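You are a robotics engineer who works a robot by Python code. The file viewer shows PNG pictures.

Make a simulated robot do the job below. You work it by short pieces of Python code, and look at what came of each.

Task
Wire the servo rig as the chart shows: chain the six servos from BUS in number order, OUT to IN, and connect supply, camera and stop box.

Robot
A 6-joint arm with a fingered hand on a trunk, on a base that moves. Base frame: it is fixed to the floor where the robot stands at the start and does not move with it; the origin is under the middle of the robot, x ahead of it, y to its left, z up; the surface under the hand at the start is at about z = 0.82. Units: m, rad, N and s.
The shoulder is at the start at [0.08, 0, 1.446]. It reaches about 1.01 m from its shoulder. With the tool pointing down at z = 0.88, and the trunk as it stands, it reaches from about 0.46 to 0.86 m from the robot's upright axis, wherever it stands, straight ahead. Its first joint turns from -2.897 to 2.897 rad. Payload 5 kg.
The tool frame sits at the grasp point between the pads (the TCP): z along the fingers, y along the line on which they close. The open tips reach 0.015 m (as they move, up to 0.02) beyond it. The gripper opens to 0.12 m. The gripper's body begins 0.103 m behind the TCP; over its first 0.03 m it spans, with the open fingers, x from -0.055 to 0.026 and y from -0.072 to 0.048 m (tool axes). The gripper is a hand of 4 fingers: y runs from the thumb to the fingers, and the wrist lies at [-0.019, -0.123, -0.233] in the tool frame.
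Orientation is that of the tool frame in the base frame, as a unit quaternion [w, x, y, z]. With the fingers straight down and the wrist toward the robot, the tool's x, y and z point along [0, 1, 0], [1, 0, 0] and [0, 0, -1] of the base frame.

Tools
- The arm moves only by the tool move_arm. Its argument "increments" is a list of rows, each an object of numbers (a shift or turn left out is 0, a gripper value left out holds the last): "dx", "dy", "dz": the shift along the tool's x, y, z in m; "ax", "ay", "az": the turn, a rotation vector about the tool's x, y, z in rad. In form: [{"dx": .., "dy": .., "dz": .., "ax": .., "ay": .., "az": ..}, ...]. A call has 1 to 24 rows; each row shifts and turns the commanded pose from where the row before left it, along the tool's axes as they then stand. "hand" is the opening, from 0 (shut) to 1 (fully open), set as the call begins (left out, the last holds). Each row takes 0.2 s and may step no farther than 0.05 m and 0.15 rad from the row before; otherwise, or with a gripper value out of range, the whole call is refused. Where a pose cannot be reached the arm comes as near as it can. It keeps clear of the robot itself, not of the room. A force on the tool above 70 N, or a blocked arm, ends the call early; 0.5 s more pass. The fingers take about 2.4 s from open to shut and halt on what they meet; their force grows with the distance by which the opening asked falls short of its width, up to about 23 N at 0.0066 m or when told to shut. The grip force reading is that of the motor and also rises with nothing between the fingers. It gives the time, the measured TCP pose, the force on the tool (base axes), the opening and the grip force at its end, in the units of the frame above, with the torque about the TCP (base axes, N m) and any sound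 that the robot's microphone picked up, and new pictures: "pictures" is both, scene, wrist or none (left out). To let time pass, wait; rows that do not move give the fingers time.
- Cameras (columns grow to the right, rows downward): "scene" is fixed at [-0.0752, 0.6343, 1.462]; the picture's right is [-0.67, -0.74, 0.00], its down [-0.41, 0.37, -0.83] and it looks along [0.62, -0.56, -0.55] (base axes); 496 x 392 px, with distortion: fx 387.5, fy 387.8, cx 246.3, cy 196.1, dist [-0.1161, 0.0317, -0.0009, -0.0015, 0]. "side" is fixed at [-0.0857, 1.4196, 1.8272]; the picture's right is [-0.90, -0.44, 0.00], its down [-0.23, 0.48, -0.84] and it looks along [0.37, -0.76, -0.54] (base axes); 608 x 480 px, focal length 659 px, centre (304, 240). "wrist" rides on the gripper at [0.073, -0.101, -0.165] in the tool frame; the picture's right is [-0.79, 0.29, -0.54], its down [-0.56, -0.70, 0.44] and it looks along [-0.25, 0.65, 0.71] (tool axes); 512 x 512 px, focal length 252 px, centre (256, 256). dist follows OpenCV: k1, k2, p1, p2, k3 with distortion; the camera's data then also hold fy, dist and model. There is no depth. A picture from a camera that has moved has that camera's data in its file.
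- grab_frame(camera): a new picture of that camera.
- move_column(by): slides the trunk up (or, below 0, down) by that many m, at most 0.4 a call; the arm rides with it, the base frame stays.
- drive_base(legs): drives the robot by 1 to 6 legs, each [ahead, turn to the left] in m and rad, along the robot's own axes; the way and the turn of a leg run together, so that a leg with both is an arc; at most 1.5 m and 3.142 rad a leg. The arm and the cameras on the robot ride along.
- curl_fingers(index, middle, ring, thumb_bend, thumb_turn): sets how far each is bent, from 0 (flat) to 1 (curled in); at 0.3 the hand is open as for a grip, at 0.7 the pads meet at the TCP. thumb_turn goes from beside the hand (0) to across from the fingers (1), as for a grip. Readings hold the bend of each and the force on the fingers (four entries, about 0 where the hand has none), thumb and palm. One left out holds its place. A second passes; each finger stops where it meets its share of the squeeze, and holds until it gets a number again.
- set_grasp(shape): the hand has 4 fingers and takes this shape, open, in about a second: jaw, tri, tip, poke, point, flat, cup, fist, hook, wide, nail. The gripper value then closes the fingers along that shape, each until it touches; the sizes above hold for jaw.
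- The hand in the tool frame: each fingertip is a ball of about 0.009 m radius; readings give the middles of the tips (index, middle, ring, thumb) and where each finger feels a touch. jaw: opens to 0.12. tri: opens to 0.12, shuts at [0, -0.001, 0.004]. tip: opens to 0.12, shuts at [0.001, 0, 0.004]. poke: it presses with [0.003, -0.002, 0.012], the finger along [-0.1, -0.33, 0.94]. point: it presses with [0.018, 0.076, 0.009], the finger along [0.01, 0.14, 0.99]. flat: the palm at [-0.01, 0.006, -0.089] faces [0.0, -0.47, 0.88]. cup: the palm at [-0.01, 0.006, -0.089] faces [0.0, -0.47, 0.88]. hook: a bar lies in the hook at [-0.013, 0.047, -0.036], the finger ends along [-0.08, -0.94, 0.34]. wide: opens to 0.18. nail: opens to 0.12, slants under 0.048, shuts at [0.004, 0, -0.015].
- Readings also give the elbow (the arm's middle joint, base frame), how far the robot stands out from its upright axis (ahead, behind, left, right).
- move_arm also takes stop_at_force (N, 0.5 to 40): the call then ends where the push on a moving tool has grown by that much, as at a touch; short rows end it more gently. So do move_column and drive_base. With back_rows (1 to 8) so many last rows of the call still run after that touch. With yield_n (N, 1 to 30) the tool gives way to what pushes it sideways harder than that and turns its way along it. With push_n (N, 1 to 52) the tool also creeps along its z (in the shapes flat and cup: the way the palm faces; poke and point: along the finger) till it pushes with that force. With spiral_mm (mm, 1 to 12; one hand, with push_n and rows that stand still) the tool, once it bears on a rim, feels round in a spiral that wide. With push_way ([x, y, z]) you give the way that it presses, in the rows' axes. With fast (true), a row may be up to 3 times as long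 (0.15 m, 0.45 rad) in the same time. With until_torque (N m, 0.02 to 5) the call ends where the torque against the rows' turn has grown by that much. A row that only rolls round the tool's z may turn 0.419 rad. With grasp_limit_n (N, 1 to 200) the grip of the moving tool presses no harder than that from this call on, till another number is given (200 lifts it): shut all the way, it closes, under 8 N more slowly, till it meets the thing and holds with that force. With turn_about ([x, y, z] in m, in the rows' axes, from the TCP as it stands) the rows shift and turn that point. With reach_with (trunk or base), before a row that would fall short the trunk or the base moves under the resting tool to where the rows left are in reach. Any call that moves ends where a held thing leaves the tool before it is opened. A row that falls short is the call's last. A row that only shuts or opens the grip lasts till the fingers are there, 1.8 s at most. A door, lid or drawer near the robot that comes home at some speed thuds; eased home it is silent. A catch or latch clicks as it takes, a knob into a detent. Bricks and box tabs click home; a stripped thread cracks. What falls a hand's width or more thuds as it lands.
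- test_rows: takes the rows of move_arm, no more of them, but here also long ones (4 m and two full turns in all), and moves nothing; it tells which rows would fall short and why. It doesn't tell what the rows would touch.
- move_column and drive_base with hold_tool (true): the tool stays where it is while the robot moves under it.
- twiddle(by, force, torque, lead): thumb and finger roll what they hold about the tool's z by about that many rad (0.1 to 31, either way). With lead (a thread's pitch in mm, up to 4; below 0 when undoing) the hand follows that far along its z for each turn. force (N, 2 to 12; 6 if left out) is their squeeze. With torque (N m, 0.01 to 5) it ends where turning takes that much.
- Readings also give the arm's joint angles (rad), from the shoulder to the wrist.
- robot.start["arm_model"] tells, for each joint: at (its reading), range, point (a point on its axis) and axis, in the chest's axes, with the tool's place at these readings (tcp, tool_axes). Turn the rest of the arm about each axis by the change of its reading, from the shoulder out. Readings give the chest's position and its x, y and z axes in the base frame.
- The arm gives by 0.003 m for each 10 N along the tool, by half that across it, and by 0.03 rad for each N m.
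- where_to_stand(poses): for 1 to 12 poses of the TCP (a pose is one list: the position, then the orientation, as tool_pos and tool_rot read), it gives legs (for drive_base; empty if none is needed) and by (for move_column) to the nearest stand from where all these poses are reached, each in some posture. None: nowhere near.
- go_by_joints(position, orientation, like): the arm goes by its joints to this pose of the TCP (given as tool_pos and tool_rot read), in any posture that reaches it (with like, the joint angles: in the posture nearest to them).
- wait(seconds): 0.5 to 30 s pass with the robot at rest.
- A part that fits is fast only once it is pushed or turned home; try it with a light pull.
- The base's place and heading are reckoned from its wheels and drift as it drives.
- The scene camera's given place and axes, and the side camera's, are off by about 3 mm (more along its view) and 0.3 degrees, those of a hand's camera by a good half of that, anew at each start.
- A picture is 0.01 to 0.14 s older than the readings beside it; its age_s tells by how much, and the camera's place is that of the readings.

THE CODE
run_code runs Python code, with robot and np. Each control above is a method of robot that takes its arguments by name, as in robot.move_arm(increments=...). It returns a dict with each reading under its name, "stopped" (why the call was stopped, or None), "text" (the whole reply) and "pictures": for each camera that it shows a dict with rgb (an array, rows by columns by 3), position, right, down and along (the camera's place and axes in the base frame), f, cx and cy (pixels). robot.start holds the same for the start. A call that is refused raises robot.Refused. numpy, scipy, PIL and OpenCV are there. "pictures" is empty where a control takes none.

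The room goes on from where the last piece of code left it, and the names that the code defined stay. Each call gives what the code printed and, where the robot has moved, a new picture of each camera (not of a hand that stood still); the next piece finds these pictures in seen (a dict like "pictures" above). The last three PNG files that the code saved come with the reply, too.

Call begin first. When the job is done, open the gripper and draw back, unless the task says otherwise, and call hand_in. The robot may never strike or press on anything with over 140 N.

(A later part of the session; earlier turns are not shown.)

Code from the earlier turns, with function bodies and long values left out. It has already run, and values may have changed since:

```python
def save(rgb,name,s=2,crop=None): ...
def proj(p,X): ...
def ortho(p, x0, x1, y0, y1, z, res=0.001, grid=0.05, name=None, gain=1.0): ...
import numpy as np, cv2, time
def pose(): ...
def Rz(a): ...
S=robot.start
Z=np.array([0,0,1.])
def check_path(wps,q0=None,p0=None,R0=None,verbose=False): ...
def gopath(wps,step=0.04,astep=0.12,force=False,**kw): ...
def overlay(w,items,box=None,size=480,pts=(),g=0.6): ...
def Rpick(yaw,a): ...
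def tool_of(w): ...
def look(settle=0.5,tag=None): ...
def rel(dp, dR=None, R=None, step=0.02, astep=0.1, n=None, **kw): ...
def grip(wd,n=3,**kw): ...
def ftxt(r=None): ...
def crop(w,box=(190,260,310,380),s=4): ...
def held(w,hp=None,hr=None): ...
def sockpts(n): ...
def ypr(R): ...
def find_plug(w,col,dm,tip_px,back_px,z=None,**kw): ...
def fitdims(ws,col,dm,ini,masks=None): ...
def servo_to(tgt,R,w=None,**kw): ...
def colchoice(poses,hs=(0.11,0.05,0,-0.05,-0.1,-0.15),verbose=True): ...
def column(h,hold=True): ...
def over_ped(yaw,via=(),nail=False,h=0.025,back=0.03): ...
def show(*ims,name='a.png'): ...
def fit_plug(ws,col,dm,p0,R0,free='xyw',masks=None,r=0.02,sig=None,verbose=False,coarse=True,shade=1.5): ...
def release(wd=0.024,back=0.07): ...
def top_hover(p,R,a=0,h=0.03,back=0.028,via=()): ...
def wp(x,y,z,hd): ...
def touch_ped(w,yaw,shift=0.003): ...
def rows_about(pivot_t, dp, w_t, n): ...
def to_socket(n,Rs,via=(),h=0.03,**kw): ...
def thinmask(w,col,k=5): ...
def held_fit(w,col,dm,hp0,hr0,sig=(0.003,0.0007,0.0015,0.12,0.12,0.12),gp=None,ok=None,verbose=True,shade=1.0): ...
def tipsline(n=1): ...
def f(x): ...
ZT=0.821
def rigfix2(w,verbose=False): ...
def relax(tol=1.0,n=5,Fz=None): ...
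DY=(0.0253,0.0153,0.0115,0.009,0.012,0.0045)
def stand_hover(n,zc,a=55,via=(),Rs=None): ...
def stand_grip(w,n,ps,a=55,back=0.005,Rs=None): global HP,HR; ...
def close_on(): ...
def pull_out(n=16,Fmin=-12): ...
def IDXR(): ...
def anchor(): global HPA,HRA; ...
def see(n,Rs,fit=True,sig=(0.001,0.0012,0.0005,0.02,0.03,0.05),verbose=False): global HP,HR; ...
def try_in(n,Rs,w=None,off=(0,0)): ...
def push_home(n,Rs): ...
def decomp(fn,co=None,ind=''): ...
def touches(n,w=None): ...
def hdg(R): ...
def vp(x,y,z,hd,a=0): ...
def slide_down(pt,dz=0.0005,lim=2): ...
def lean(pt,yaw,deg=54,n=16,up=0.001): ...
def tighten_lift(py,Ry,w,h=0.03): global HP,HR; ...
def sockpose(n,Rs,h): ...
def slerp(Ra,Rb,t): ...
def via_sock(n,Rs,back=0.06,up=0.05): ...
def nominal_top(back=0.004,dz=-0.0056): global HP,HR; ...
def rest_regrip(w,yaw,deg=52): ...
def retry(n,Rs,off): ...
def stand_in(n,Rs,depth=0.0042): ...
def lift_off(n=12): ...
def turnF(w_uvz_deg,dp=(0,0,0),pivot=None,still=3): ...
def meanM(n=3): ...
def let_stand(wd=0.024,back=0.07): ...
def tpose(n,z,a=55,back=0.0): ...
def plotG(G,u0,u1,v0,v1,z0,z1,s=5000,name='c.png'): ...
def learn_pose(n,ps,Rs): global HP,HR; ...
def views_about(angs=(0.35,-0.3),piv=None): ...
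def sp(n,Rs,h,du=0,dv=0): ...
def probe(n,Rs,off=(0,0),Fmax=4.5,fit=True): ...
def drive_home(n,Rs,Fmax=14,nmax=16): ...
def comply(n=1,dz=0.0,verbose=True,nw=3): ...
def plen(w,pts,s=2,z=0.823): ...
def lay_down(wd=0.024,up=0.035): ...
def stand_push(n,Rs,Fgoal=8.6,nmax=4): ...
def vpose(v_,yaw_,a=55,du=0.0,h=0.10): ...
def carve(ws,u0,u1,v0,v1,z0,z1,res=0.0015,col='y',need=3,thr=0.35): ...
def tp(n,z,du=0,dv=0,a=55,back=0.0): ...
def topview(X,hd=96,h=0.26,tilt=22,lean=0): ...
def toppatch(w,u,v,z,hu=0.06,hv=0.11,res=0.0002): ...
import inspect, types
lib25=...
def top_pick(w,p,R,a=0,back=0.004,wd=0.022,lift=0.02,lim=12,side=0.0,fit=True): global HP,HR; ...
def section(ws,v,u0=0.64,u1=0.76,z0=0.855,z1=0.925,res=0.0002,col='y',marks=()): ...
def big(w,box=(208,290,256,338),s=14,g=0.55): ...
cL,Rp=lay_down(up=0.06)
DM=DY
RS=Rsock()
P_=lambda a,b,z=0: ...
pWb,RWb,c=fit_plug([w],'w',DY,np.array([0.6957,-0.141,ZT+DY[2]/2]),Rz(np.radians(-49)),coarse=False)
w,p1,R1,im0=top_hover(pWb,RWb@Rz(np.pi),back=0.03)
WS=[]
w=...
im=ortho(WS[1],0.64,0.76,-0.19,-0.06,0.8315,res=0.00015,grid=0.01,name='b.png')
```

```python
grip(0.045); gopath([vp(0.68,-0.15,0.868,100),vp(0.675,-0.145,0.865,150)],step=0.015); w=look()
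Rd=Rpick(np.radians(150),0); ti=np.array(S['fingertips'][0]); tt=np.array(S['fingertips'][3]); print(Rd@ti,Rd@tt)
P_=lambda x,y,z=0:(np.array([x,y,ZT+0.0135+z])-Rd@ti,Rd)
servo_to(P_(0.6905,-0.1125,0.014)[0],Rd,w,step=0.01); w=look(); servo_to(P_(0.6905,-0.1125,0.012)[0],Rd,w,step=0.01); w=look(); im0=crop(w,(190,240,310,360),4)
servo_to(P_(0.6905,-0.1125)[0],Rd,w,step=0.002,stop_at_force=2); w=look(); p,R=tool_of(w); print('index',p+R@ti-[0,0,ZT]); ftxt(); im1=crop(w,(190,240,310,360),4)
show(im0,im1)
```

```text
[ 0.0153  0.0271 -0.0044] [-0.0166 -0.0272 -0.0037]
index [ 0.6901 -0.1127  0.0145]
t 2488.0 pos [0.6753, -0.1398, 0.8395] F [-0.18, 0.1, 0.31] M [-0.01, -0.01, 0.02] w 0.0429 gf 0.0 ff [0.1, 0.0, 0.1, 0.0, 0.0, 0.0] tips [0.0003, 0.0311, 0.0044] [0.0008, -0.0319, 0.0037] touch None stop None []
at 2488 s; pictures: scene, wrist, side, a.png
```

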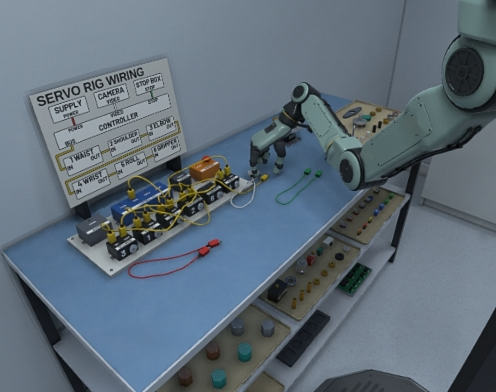

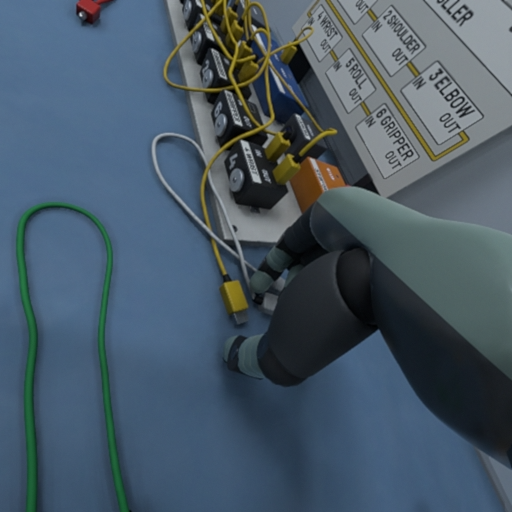

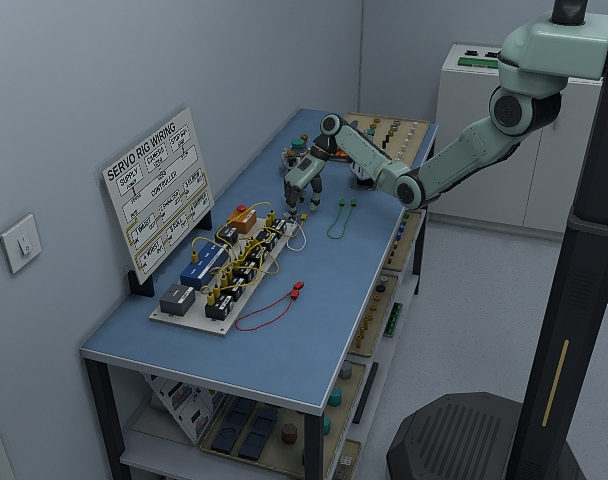

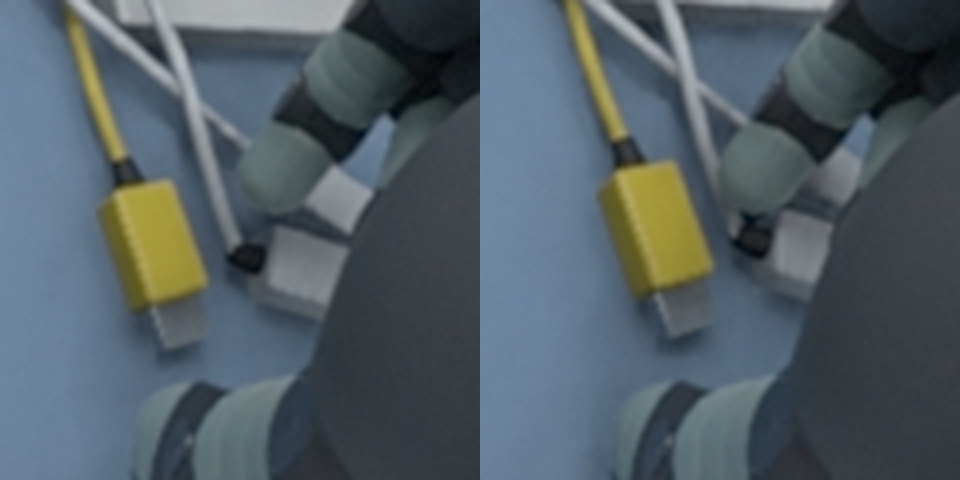

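```python
off=pose()[0]-p
gopath([(P_(x,y)[0]+off,Rd) for x,y in ((0.696,-0.119),(0.706,-0.126),(0.708,-0.146))],step=0.003,stop_at_force=3); ftxt()
rel(np.array([0,0.003,0.002])); rel(Z*0.03,step=0.01); grip(0.022); gopath([vp(0.70,-0.185,0.862,110)],step=0.015); w=look()
im=ortho(w,0.64,0.76,-0.19,-0.06,0.8325,res=0.00015,grid=0.01,name='b.png')
```

```text
t 2491.4 pos [0.6937, -0.1739, 0.839] F [-0.5, -0.1, -0.7] M [-0.04, 0.02, -0.02] w 0.0439 gf 0.0 ff [0.1, 0.0, 0.0, 0.1, 0.1, 0.1] tips [0.0003, 0.0311, 0.0044] [0.0008, -0.0319, 0.0037] touch None stop None []
at 2497 s; pictures: scene, wrist, side, b.png
```

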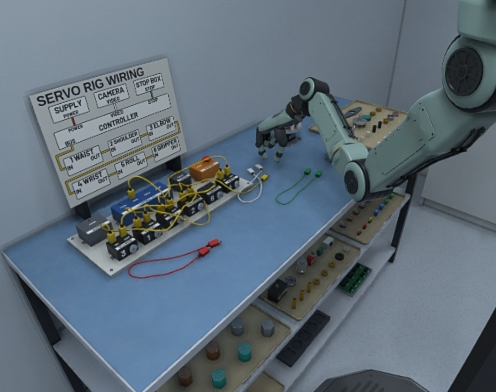

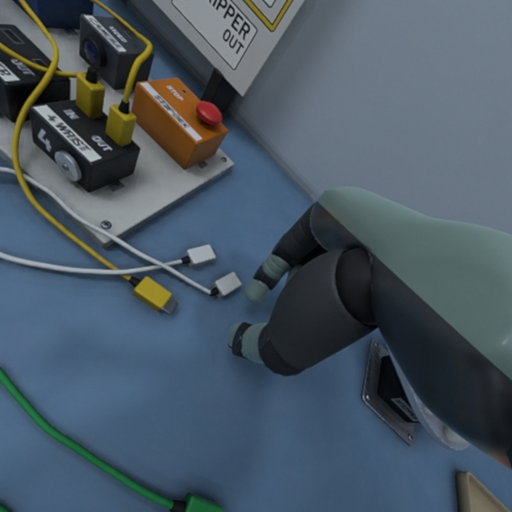

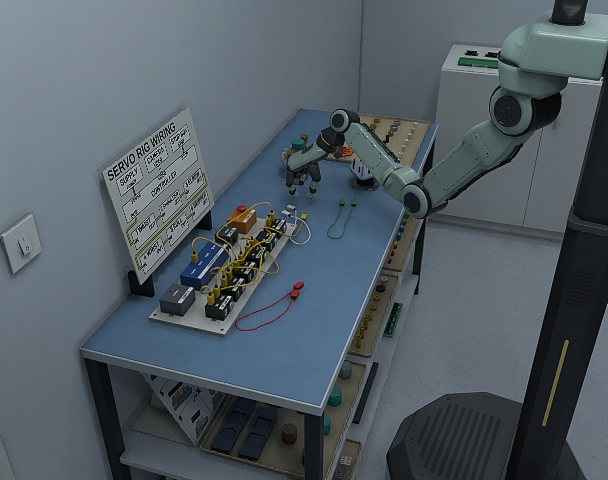

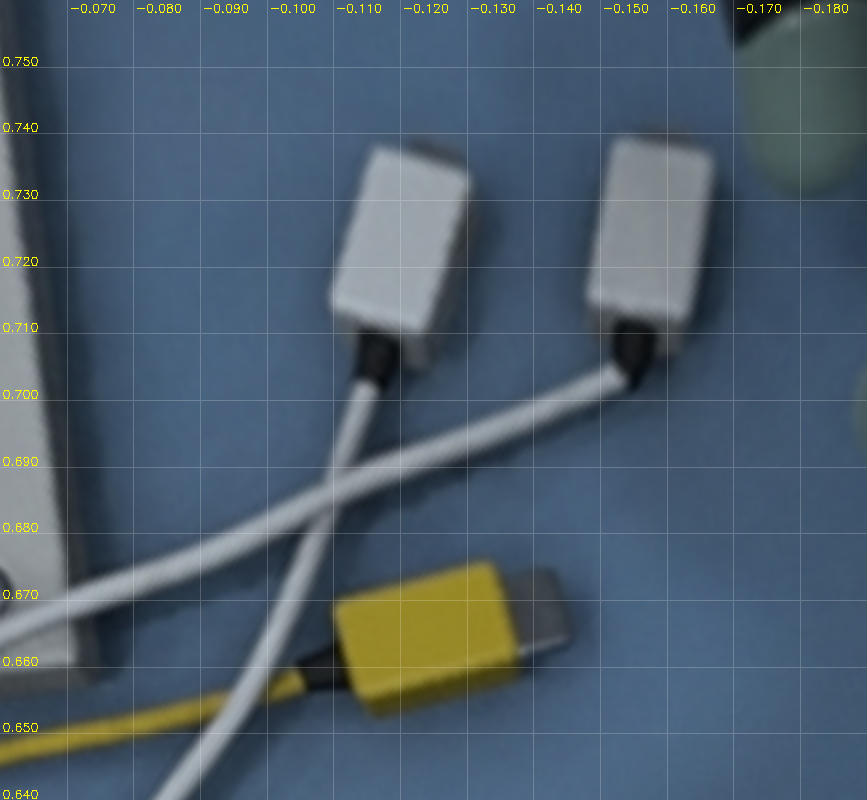

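```python
lib25=lib25.replace("    rel([0,0,-0.010],step=0.0015,stop_at_force=4); w=look()\n","""    rel([0,0,-0.008],step=0.0015,stop_at_force=4); w=look()
    for i_ in range(5):
        ff=S['finger forces']
        if max(ff[0],ff[4])>1.0: break
        stepF([0,0,-0.001])
    w=look()
""")
exec(lib25)
pWb,RWb,c=fit_plug([w],'w',DY,np.array([0.7255,-0.1575,ZT+DY[2]/2]),Rz(np.radians(-10)),coarse=False); print(pWb,ypr(RWb),c)
pWa,RWa,c=fit_plug([w],'w',DY,np.array([0.724,-0.120,ZT+DY[2]/2]),Rz(np.radians(-16)),coarse=False); print(pWa,ypr(RWa),c)
print(colchoice([vp(0.7255,-0.1575,0.83,170),vp(0.755,-0.1575,0.86,170),vp(0.76,-0.092,0.83,160),vp(0.724,-0.12,0.83,164),vp(0.62,-0.14,0.83,90)],hs=(-0.1,-0.13,-0.16,-0.2)))
```

```text
[ 0.7265 -0.1574  0.8267] [-9.0377 -0.      0.    ] 15.058184220866487
[ 0.7247 -0.1191  0.8267] [-13.6047  -0.       0.    ] 44.89036834326557
-0.1 [-0.26 -0.6   0.11  0.33  0.49]
-0.13 [ 0.1  -0.39  0.28  0.32  0.41]
-0.16 [ 0.26 -0.21  0.38  0.25  0.21]
-0.2 [ 0.17  0.11  0.29  0.17 -0.06]
-0.2
at 2497 s; pictures: none, as the robot has not moved
```

```python
column(-0.16)
w,p1,R1,im0=top_hover(pWb,RWb@Rz(np.pi),back=0.0,h=0.025,via=[vp(0.71,-0.17,0.862,150)])
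w,im=top_pick(w,pWb,RWb@Rz(np.pi),back=0.0,wd=0.021,lift=0.018,fit=False); show(im0,im)
```

```text
plug [ 0.7272 -0.1581  0.8267] [171.2  -0.    0. ] moved 1.0 cost 118
plug centre from pinch [-0.4  0.9 -6.3] pinch height 12.0 ff [2.0, 0.0, 0.0, 0.1, 0.1, 0.0]
t 2513.0 pos [0.7255, -0.1563, 0.8526] F [-0.1, -0.04, 0.14] M [-0.01, 0.01, 0.01] w 0.0098 gf 11.4 ff [11.6, 0.2, 0.0, 0.0, 11.4, 0.0] tips [0.0028, 0.0124, 0.0057] [0.0003, -0.016, 0.0026] touch [[0.0022, 0.0068, 0.0043], None, None, [0.0011, -0.0091, 0.004]] stop None []
at 2513 s; pictures: scene, wrist, side, a.png
```

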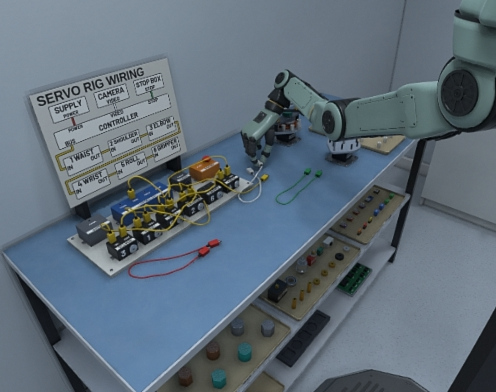

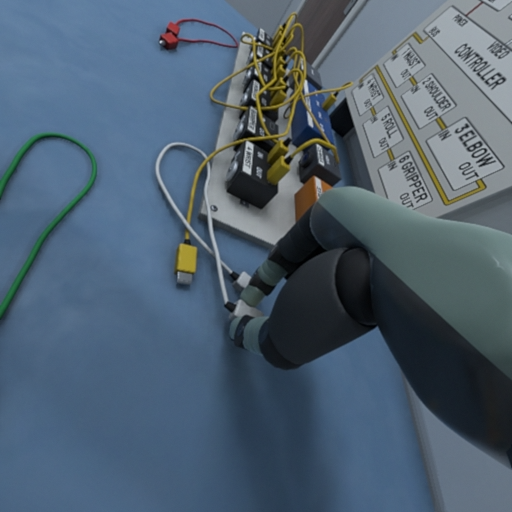

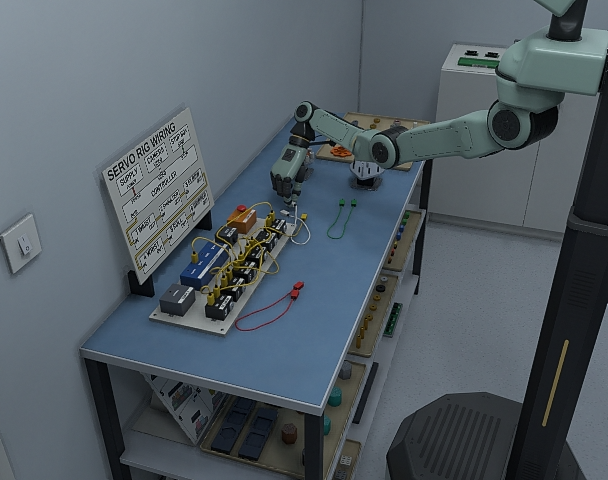

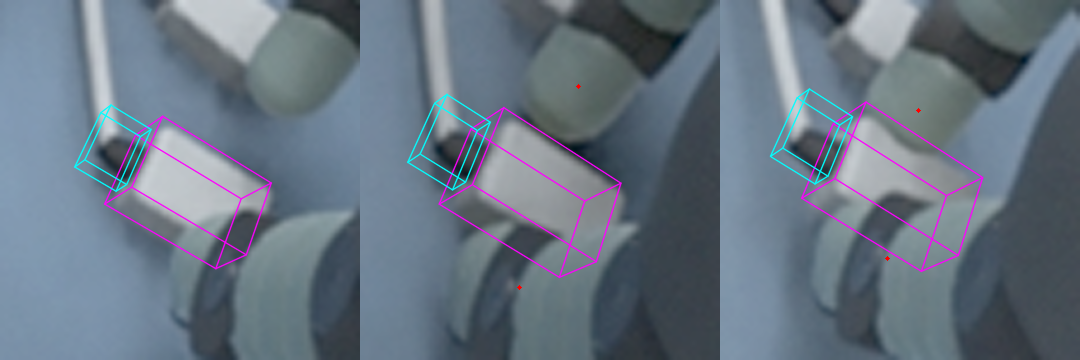

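```python
gopath([wp(0.742,-0.125,0.846,164),wp(0.762,-0.094,0.843,158)],step=0.008,astep=0.07); ftxt()
cWb,Rp=lay_down(wd=0.021,up=0.03); print(cWb,ypr(Rp@Rz(np.pi)))
gopath([vp(0.735,-0.15,0.865,140)],step=0.015); w=look()
im=ortho(w,0.62,0.80,-0.19,0.0,0.8325,res=0.0002,grid=0.01,name='b.png')
```

```text
t 2515.4 pos [0.7626, -0.0934, 0.8528] F [0.2, 0.0, -0.4] M [-0.02, 0.0, -0.01] w 0.0091 gf 12.5 ff [11.2, 0.0, 0.0, 0.0, 11.2, 0.1] tips [0.0028, 0.0124, 0.0057] [0.0015, -0.0152, 0.0043] touch [[0.0035, 0.007, 0.0054], None, None, [0.0027, -0.0089, 0.0045]] stop None []
[ 0.7614 -0.0929  0.8255] [-22.0636  -0.0154  -0.289 ]
at 2524 s; pictures: scene, wrist, side, b.png
```

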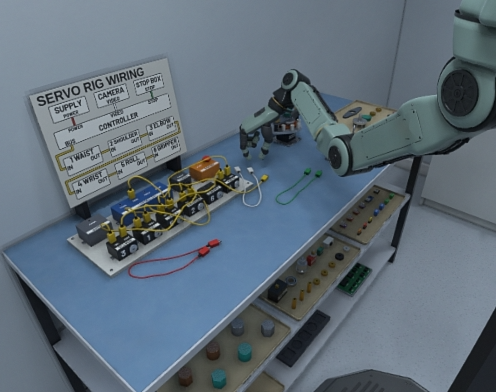

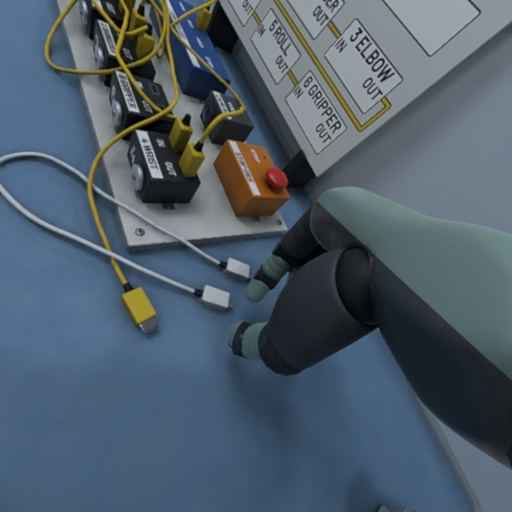

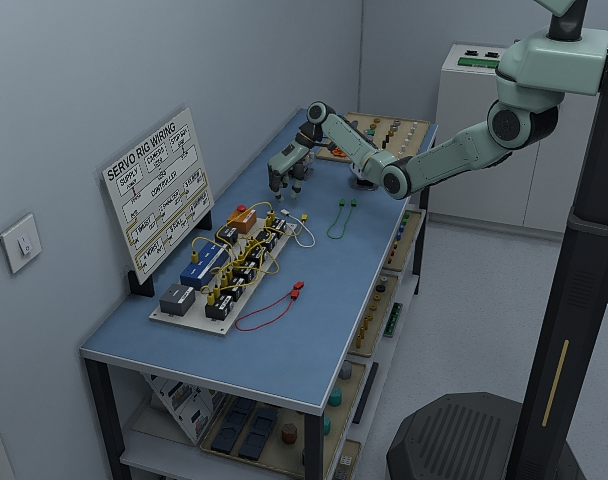

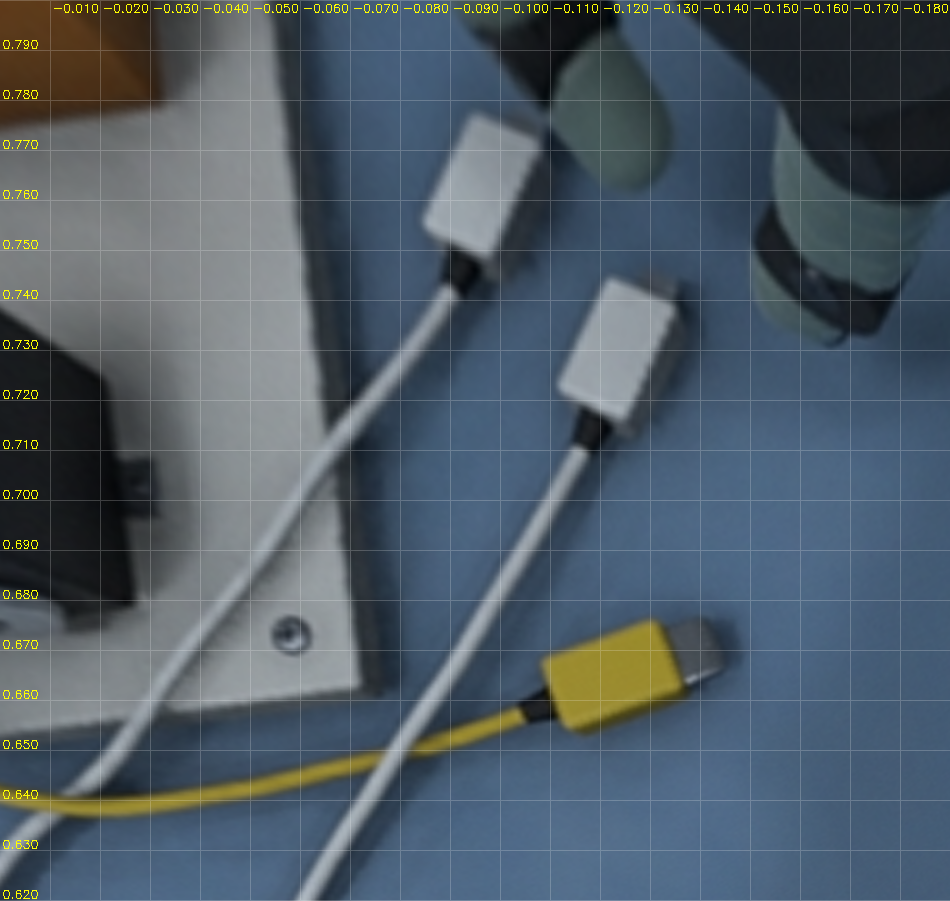

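```python
pWa,RWa,c=fit_plug([w],'w',DY,np.array([0.730,-0.1232,ZT+DY[2]/2]),Rz(np.radians(-23)),coarse=False); print(pWa,ypr(RWa),c)
w,p1,R1,im0=top_hover(pWa,RWa@Rz(np.pi),back=0.02,h=0.025)
w,im=top_pick(w,p1,R1,back=0.0,wd=0.021,lift=0.022,fit=False); show(im0,im)
path=[wp(0.70,-0.17,0.852,135),wp(0.655,-0.21,0.848,115)]
print(check_path(path)); gopath(path,step=0.012,astep=0.07); ftxt()
cWa,Rp=lay_down(wd=0.021,up=0.03); print(cWa,ypr(Rp@Rz(np.pi)))
gopath([vp(0.665,-0.16,0.868,105)],step=0.015); w=look()
im=ortho(w,0.55,0.80,-0.26,0.03,0.8325,res=0.0003,grid=0.05,name='b.png')
```

```text
[ 0.7315 -0.1222  0.8267] [-23.2202  -0.       0.    ] 74.09811987031433
plug [ 0.7307 -0.1232  0.8267] [154.5  -0.    0. ] moved 1.2 cost 78
plug centre from pinch [-0.3 -0.2 -4.9] pinch height 10.6 ff [1.8, 0.0, 0.2, 0.1, 1.6, 0.0]
t 2538.0 pos [0.7315, -0.1229, 0.8547] F [-0.1, -0.16, -0.12] M [-0.02, -0.01, -0.01] w 0.0168 gf 12.0 ff [9.1, 0.0, 0.0, 0.0, 9.1, 0.1] tips [0.0019, 0.0156, 0.0032] [0.0006, -0.0145, 0.0028] touch [[0.0018, 0.0081, 0.0039], None, None, [0.0011, -0.0072, 0.003]] stop None []
(2.665994958697887e-10, np.float64(0.10948130141884183), np.float64(0.9540197553055675), array([ 0.5364,  0.52  ,  0.    ,  1.5729,  0.5259, -1.6782, -0.8095]))
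t 2540.7 pos [0.6535, -0.211, 0.8548] F [-0.1, 0.6, -0.5] M [0.01, 0.02, 0.01] w 0.0172 gf 11.9 ff [9.5, 0.0, 0.0, 0.0, 9.5, 0.0] tips [0.0019, 0.0156, 0.0032] [0.0006, -0.0145, 0.0028] touch [[0.0019, 0.0086, 0.0042], None, None, [0.0011, -0.0079, 0.0032]] stop None []
[ 0.6547 -0.2108  0.8255] [-65.204   -0.1194  -0.032 ]
at 2549 s; pictures: scene, wrist, side, a.png, b.png
```

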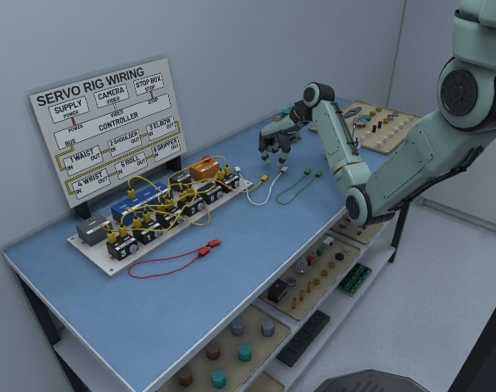

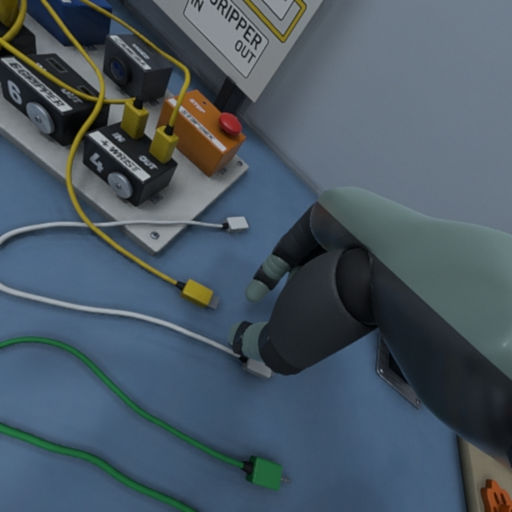

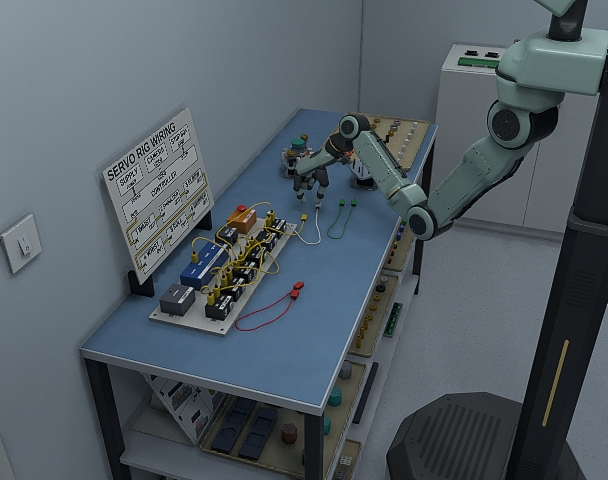

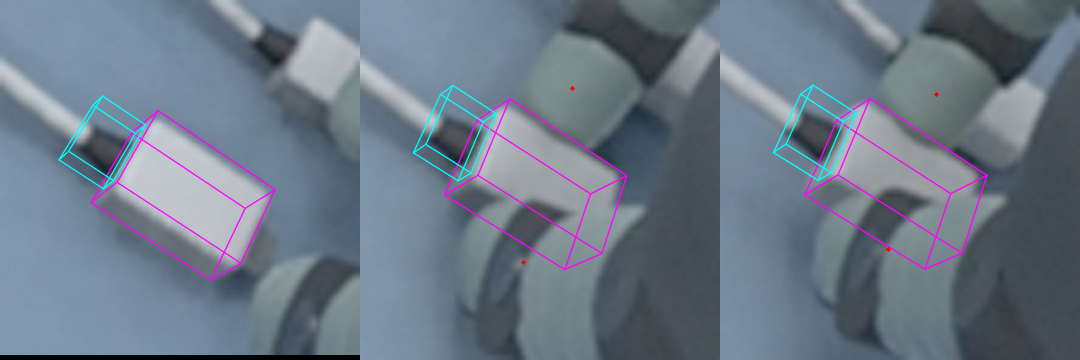

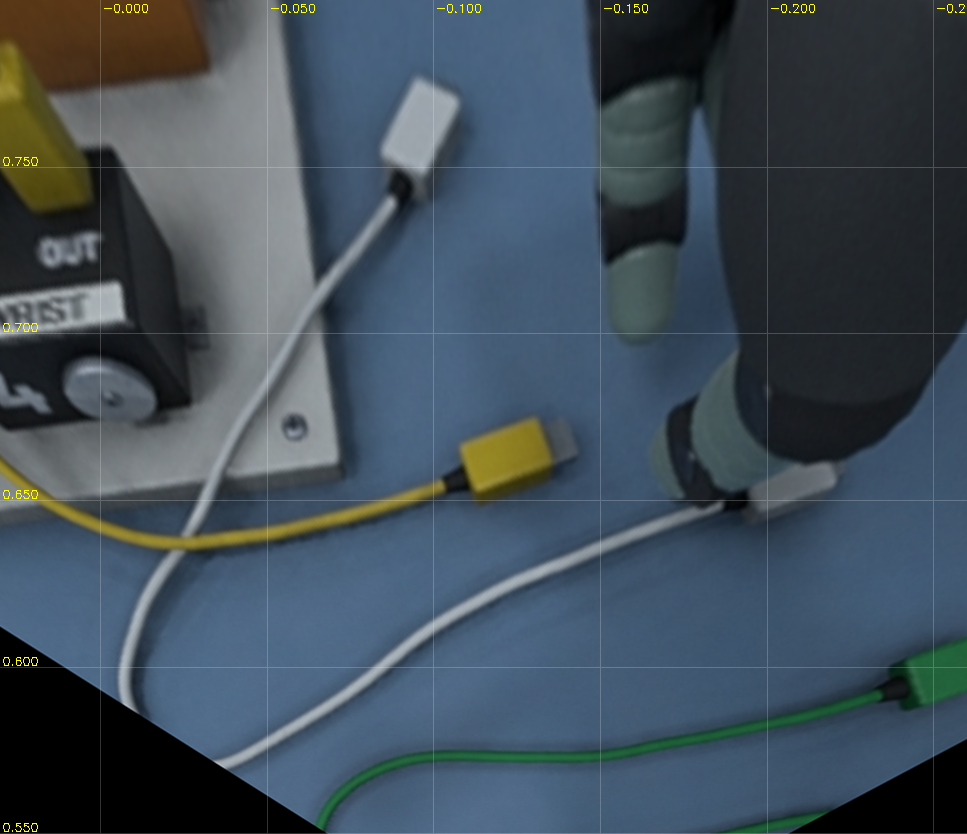

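```python
COL='y'; column(-0.02)
p0,R0,c=fit_plug([w],'y',DY,np.array([0.664,-0.1225,ZT+DY[2]/2]),Rz(np.radians(-72))); print(p0,ypr(R0),c)
w,p1,R1,im0=top_hover(p0,R0@Rz(np.pi),back=0.025)
w,im=top_pick(w,p1,R1,back=0.0,wd=0.022); show(im0,im)
```

```text
[ 0.6642 -0.1216  0.8267] [-68.9332  -0.       0.    ] 28.801178278276783
plug [ 0.663  -0.1213  0.8267] [110.7  -0.    0. ] moved 1.3 cost 30
refit moved 1.1 cost 61
plug centre from pinch [-0.4 -0.5 -5.1] pinch height 10.9 ff [3.7, 0.0, 0.0, 0.0, 0.0, 0.0]
t 2564.7 pos [0.6635, -0.1212, 0.8514] F [0.2, -0.17, -0.03] M [0.01, 0.04, 0.03] w 0.0122 gf 12.1 ff [9.8, 0.1, 0.0, 0.0, 9.9, 0.1] tips [0.003, 0.0153, 0.005] [0.0007, -0.015, 0.0027] touch [[0.0018, 0.0078, 0.0054], None, None, [0.0008, -0.0075, 0.0028]] stop None []
held mm [1.04 0.69 0.06] deg [-2.3  1.  -1.3] cost 61
at 2565 s; pictures: scene, wrist, side, a.png
```

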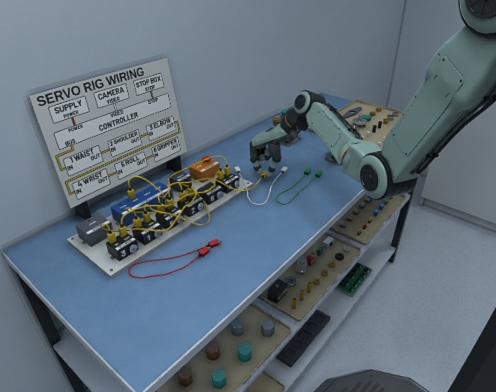

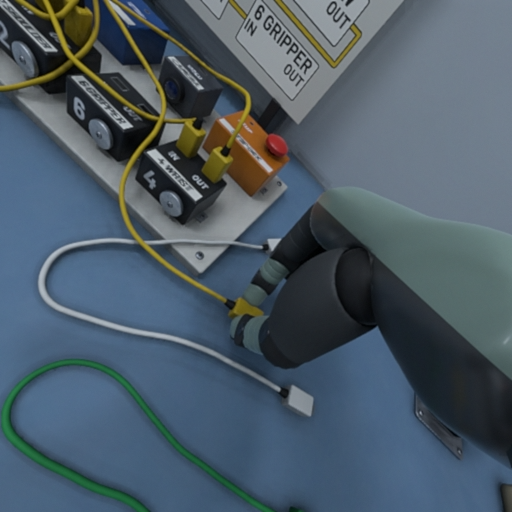

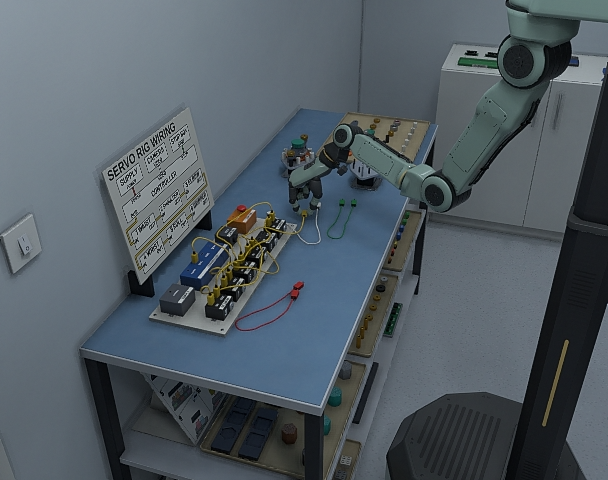

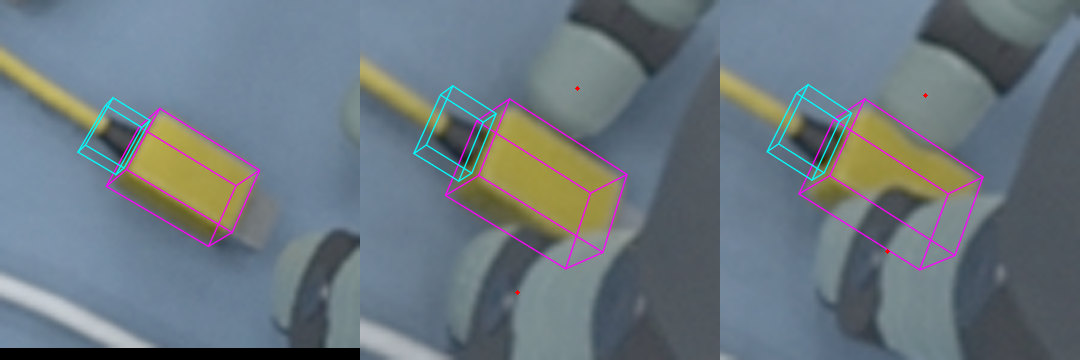

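```python
gopath([wp(0.63,-0.11,0.856,85)],step=0.015,astep=0.08); column(0.1)
path=[wp(0.58,-0.075,0.856,50),wp(0.54,-0.01,0.856,15),wp(0.52,0.06,0.85,-15)]
print(check_path(path)); gopath(path,step=0.015,astep=0.08); ftxt()
c_,Rp=lay_down(up=0.06); R0=Rp@Rz(np.pi); print(c_,ypr(R0))
gopath([vp(0.52,0.06,0.90,30),vp(0.53,0.05,0.90,90),vp(0.545,0.04,0.89,150)],step=0.03)
w=look(); save(w['rgb'],'a.png',s=2); print(proj(w,c_))
```

```text
(5.68469050085241e-12, np.float64(0.20113559757509927), np.float64(1.0385042469126289), array([-0.3794,  0.2548,  0.    ,  1.2471, -0.5142, -1.8383,  2.1429]))
t 2574.3 pos [0.518, 0.06, 0.8603] F [0.2, 0.0, -0.6] M [-0.01, -0.04, 0.02] w 0.0123 gf 12.1 ff [10.9, 0.1, 0.0, 0.0, 10.8, 0.0] tips [0.0016, 0.014, 0.0048] [-0.0003, -0.015, 0.0029] touch [[0.0011, 0.0083, 0.0053], None, None, [0.0014, -0.0081, 0.0026]] stop None []
[0.5195 0.0601 0.8262] [165.0885   0.0095  -0.3726]
[190.2575 307.7589]
at 2589 s; pictures: scene, wrist, side, a.png
```

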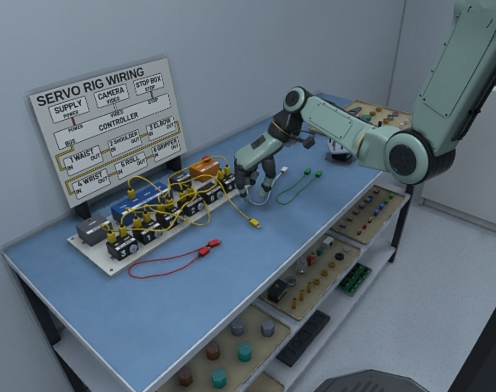

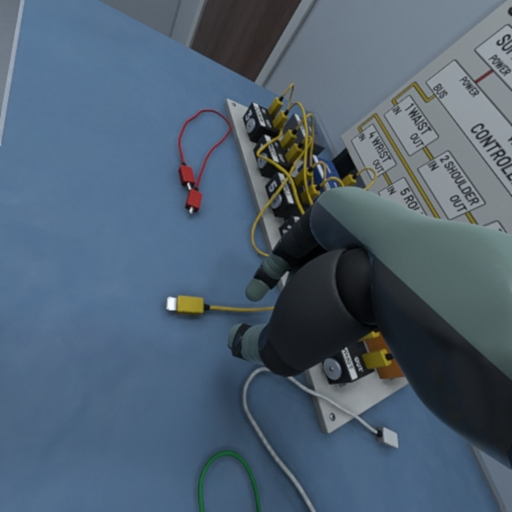

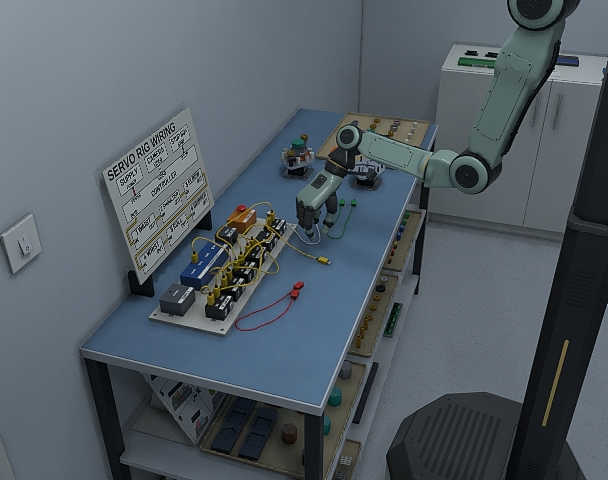

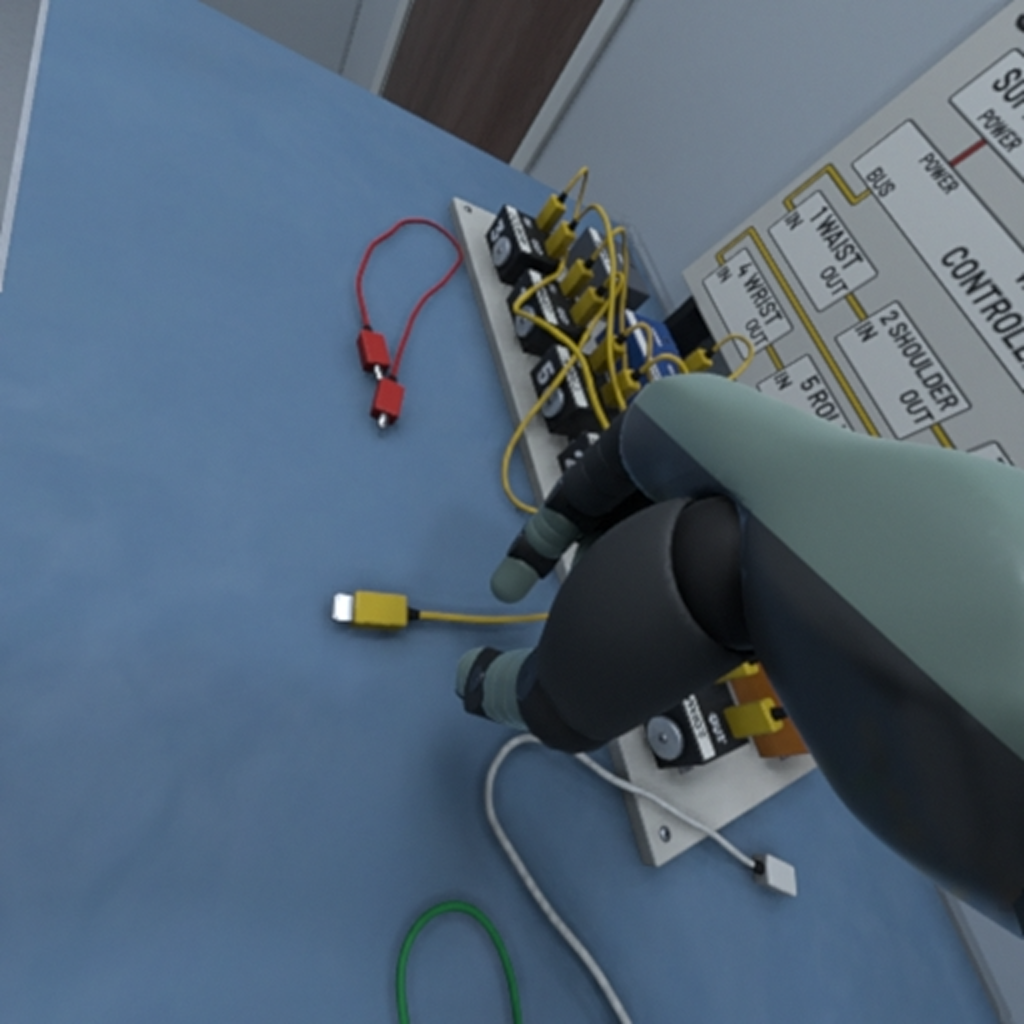

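```python
p0,R0,c=find_plug(w,'y',DY,(177,304),(203,305)); print(p0,ypr(R0),c)
w,p1,R1,im0=top_hover(p0,R0)
w,im=top_pick(w,p1,R1)
gopath([wp(0.515,0.08,0.85,135),wp(0.52,0.12,0.85,95)],step=0.015,astep=0.08)
column(0.03)
yaw=np.radians(86); w,im2=over_ped(yaw,h=0.02); show(im,im2)
```

```text
[0.5182 0.0626 0.8267] [178.5101  -0.       0.    ] 25.763525999624363
plug [0.5179 0.0615 0.8267] [178.5  -0.    0. ] moved 1.1 cost 35
refit moved 1.1 cost 81
plug centre from pinch [ 2.3  2.1 -5. ] pinch height 10.8 ff [2.6, 0.0, 0.0, 0.0, 0.0, 0.0]
t 2603.7 pos [0.5221, 0.061, 0.8529] F [-0.15, -0.11, 0.07] M [0.01, -0.02, 0.02] w 0.0109 gf 11.5 ff [10.4, 0.0, 0.0, 0.1, 10.4, 0.0] tips [0.0024, 0.0139, 0.0044] [-0.0005, -0.0152, 0.0031] touch [[0.0015, 0.0079, 0.0051], None, None, [-0.0002, -0.0082, 0.0033]] stop None []
held mm [ 1.1   0.53 -0.36] deg [0.1 2.  2.5] cost 102
held mm [0.86 0.02 0.07] deg [-1.1 -0.6 -2.3] cost 69
ped [0.5272 0.1953 0.8268] -101.1 moved 1.1 mm cost 26
at 2612 s; pictures: scene, wrist, side, a.png
```

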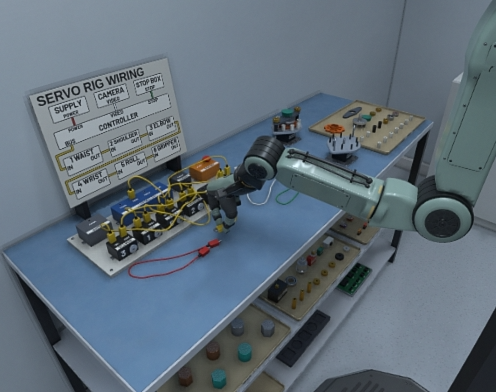

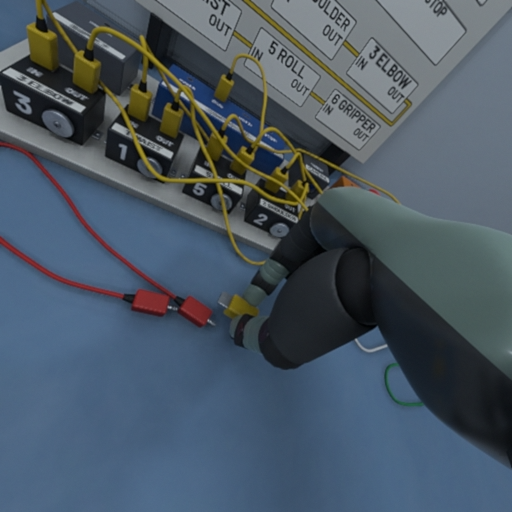

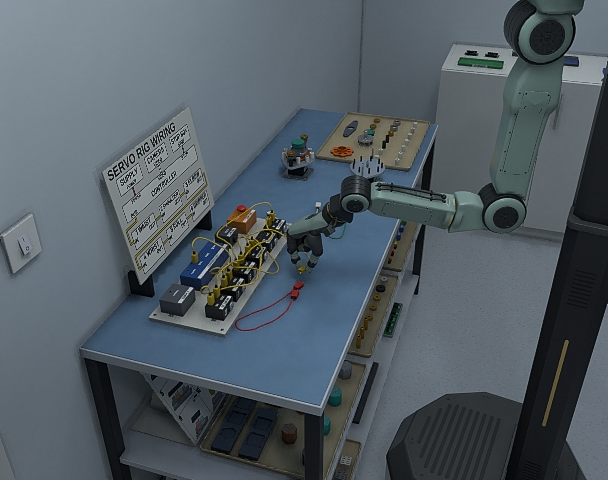

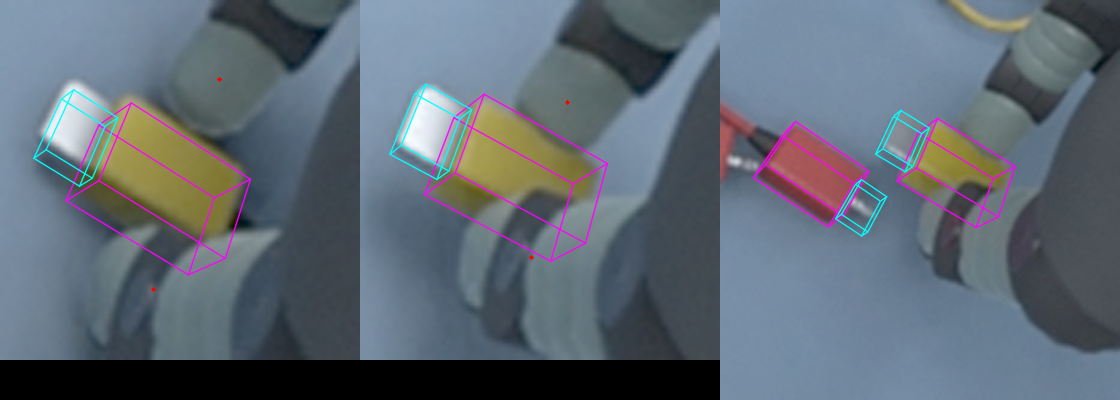

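```python
w,im=rest_regrip(w,yaw); show(im)
```

```text
set down at [-1.3  0.5 -0.1] [10.6, 0.0, 0.0, 0.0, 10.4, 0.0]
slide 0.9/5.0 1.8/4.3 0.6/3.8 1.1/2.3 1.4/1.1 pinch over centre 0.4 [1.6, 0.0, 0.0, 0.1, 1.3, 0.0]
t 2627.1 pos [0.5273, 0.1891, 0.8419] F [-0.43, 0.06, 0.27] M [-0.04, -0.01, 0.02] w 0.013 gf 2.4 ff [1.3, 0.0, 0.0, 0.0, 1.2, 0.0] tips [0.0028, 0.0124, 0.0054] [-0.0005, -0.0174, 0.0033] touch [[0.0023, 0.0066, 0.0039], None, None, [0.0003, -0.0095, 0.0037]] stop None []
on rest [0.5268 0.1981 0.8388] [ 97.3 -12.8  -0. ] cost 16
centre from pinch [ 5.  -0.1 -2. ]
held mm [-0.13 -0.43  0.47] deg [-3.3  0.5  0.4] cost 82
a_rel 40.9 gf 13.9
t 2630.1 pos [0.5259, 0.1916, 0.8717] F [0.31, 0.04, -0.15] M [0.01, 0.0, -0.03] w 0.0084 gf 13.9 ff [13.6, 0.1, 0.0, 0.0, 13.6, 0.0] tips [0.0038, 0.0125, 0.0043] [-0.0005, -0.0155, 0.003] touch [[0.0019, 0.0072, 0.0044], None, None, [0.0009, -0.0092, 0.0031]] stop None []
at 2630 s; pictures: scene, wrist, side, a.png
```

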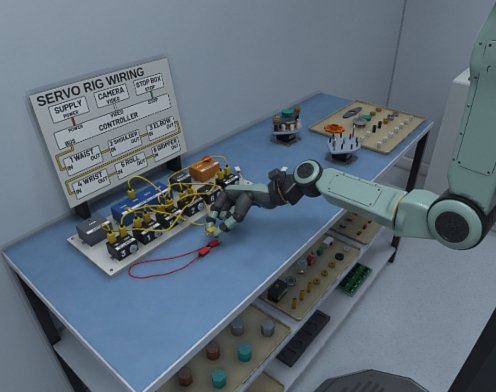

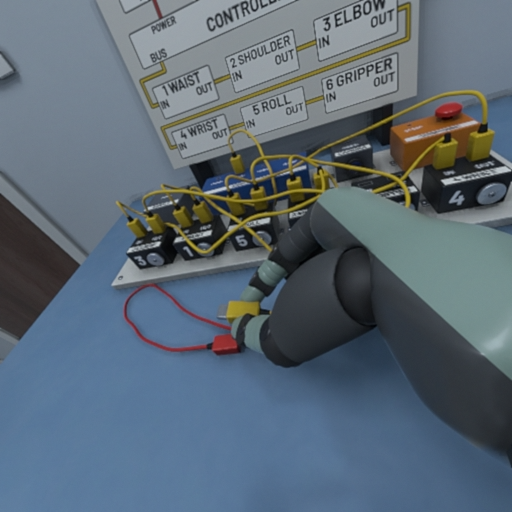

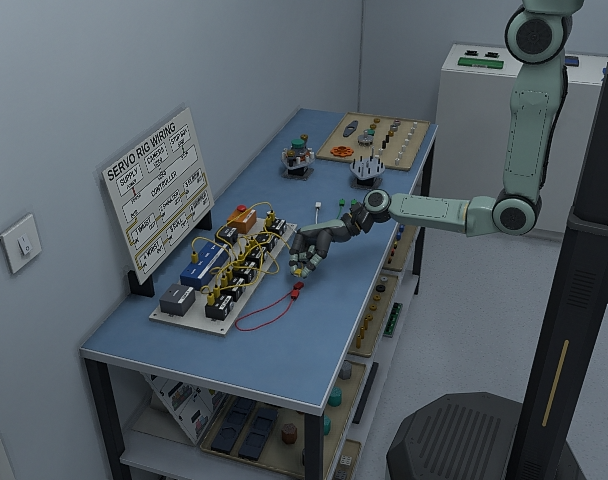

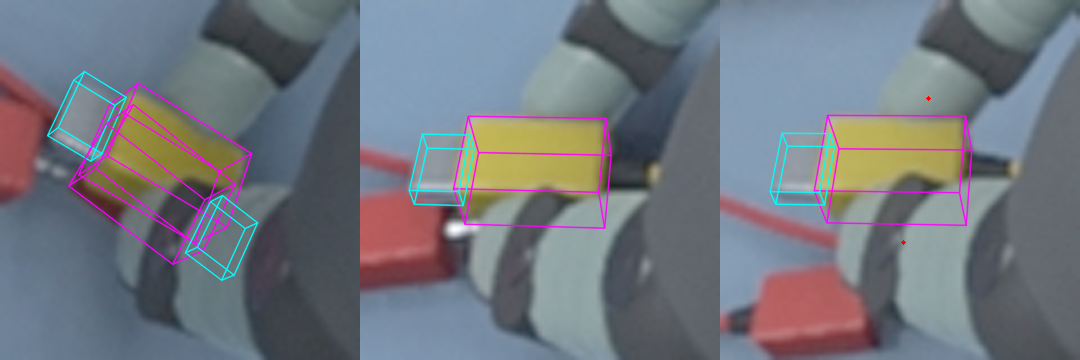

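```python
n='6IN'
path=via_sock(n,RS,back=0.08,up=0.045)+[sp(n,RS,0.045,du=-0.04,dv=-0.02),sp(n,RS,0.035,du=0.006,dv=0.0)]
print(check_path(path))
gopath(path,step=0.015,astep=0.08,stop_at_force=4)
w,t,e=see(n,RS,fit=False,verbose=True); ftxt(); show(overlay(w,[held(w)+(DM,)],(150,230,330,410),size=800,pts=sockpts(n)))
```

```text
(7.440588885905638e-10, np.float64(0.14745476091037268), np.float64(0.9740637731144222), array([ 0.1586,  0.2503,  0.    ,  1.3581,  1.1237, -1.1704, -2.2757]))
rigfix [('boxS', 0.86)] [-0.23  0.16 -0.73] 0.01
tip-socket uvz mm [ 6.18 -1.13 34.72] tilt about u,v,z deg [-0.1  0.2  0. ]
t 2641.9 pos [0.701, 0.0949, 0.9288] F [-0.18, 0.04, -0.05] M [-0.01, -0.01, -0.03] w 0.0084 gf 13.7 ff [13.6, 0.0, 0.0, 0.1, 13.5, 0.0] tips [0.0038, 0.0125, 0.0043] [-0.0005, -0.0155, 0.003] touch [[0.0024, 0.0073, 0.0037], None, None, [0.0007, -0.0096, 0.0032]] stop None []
at 2642 s; pictures: scene, wrist, side, a.png
```

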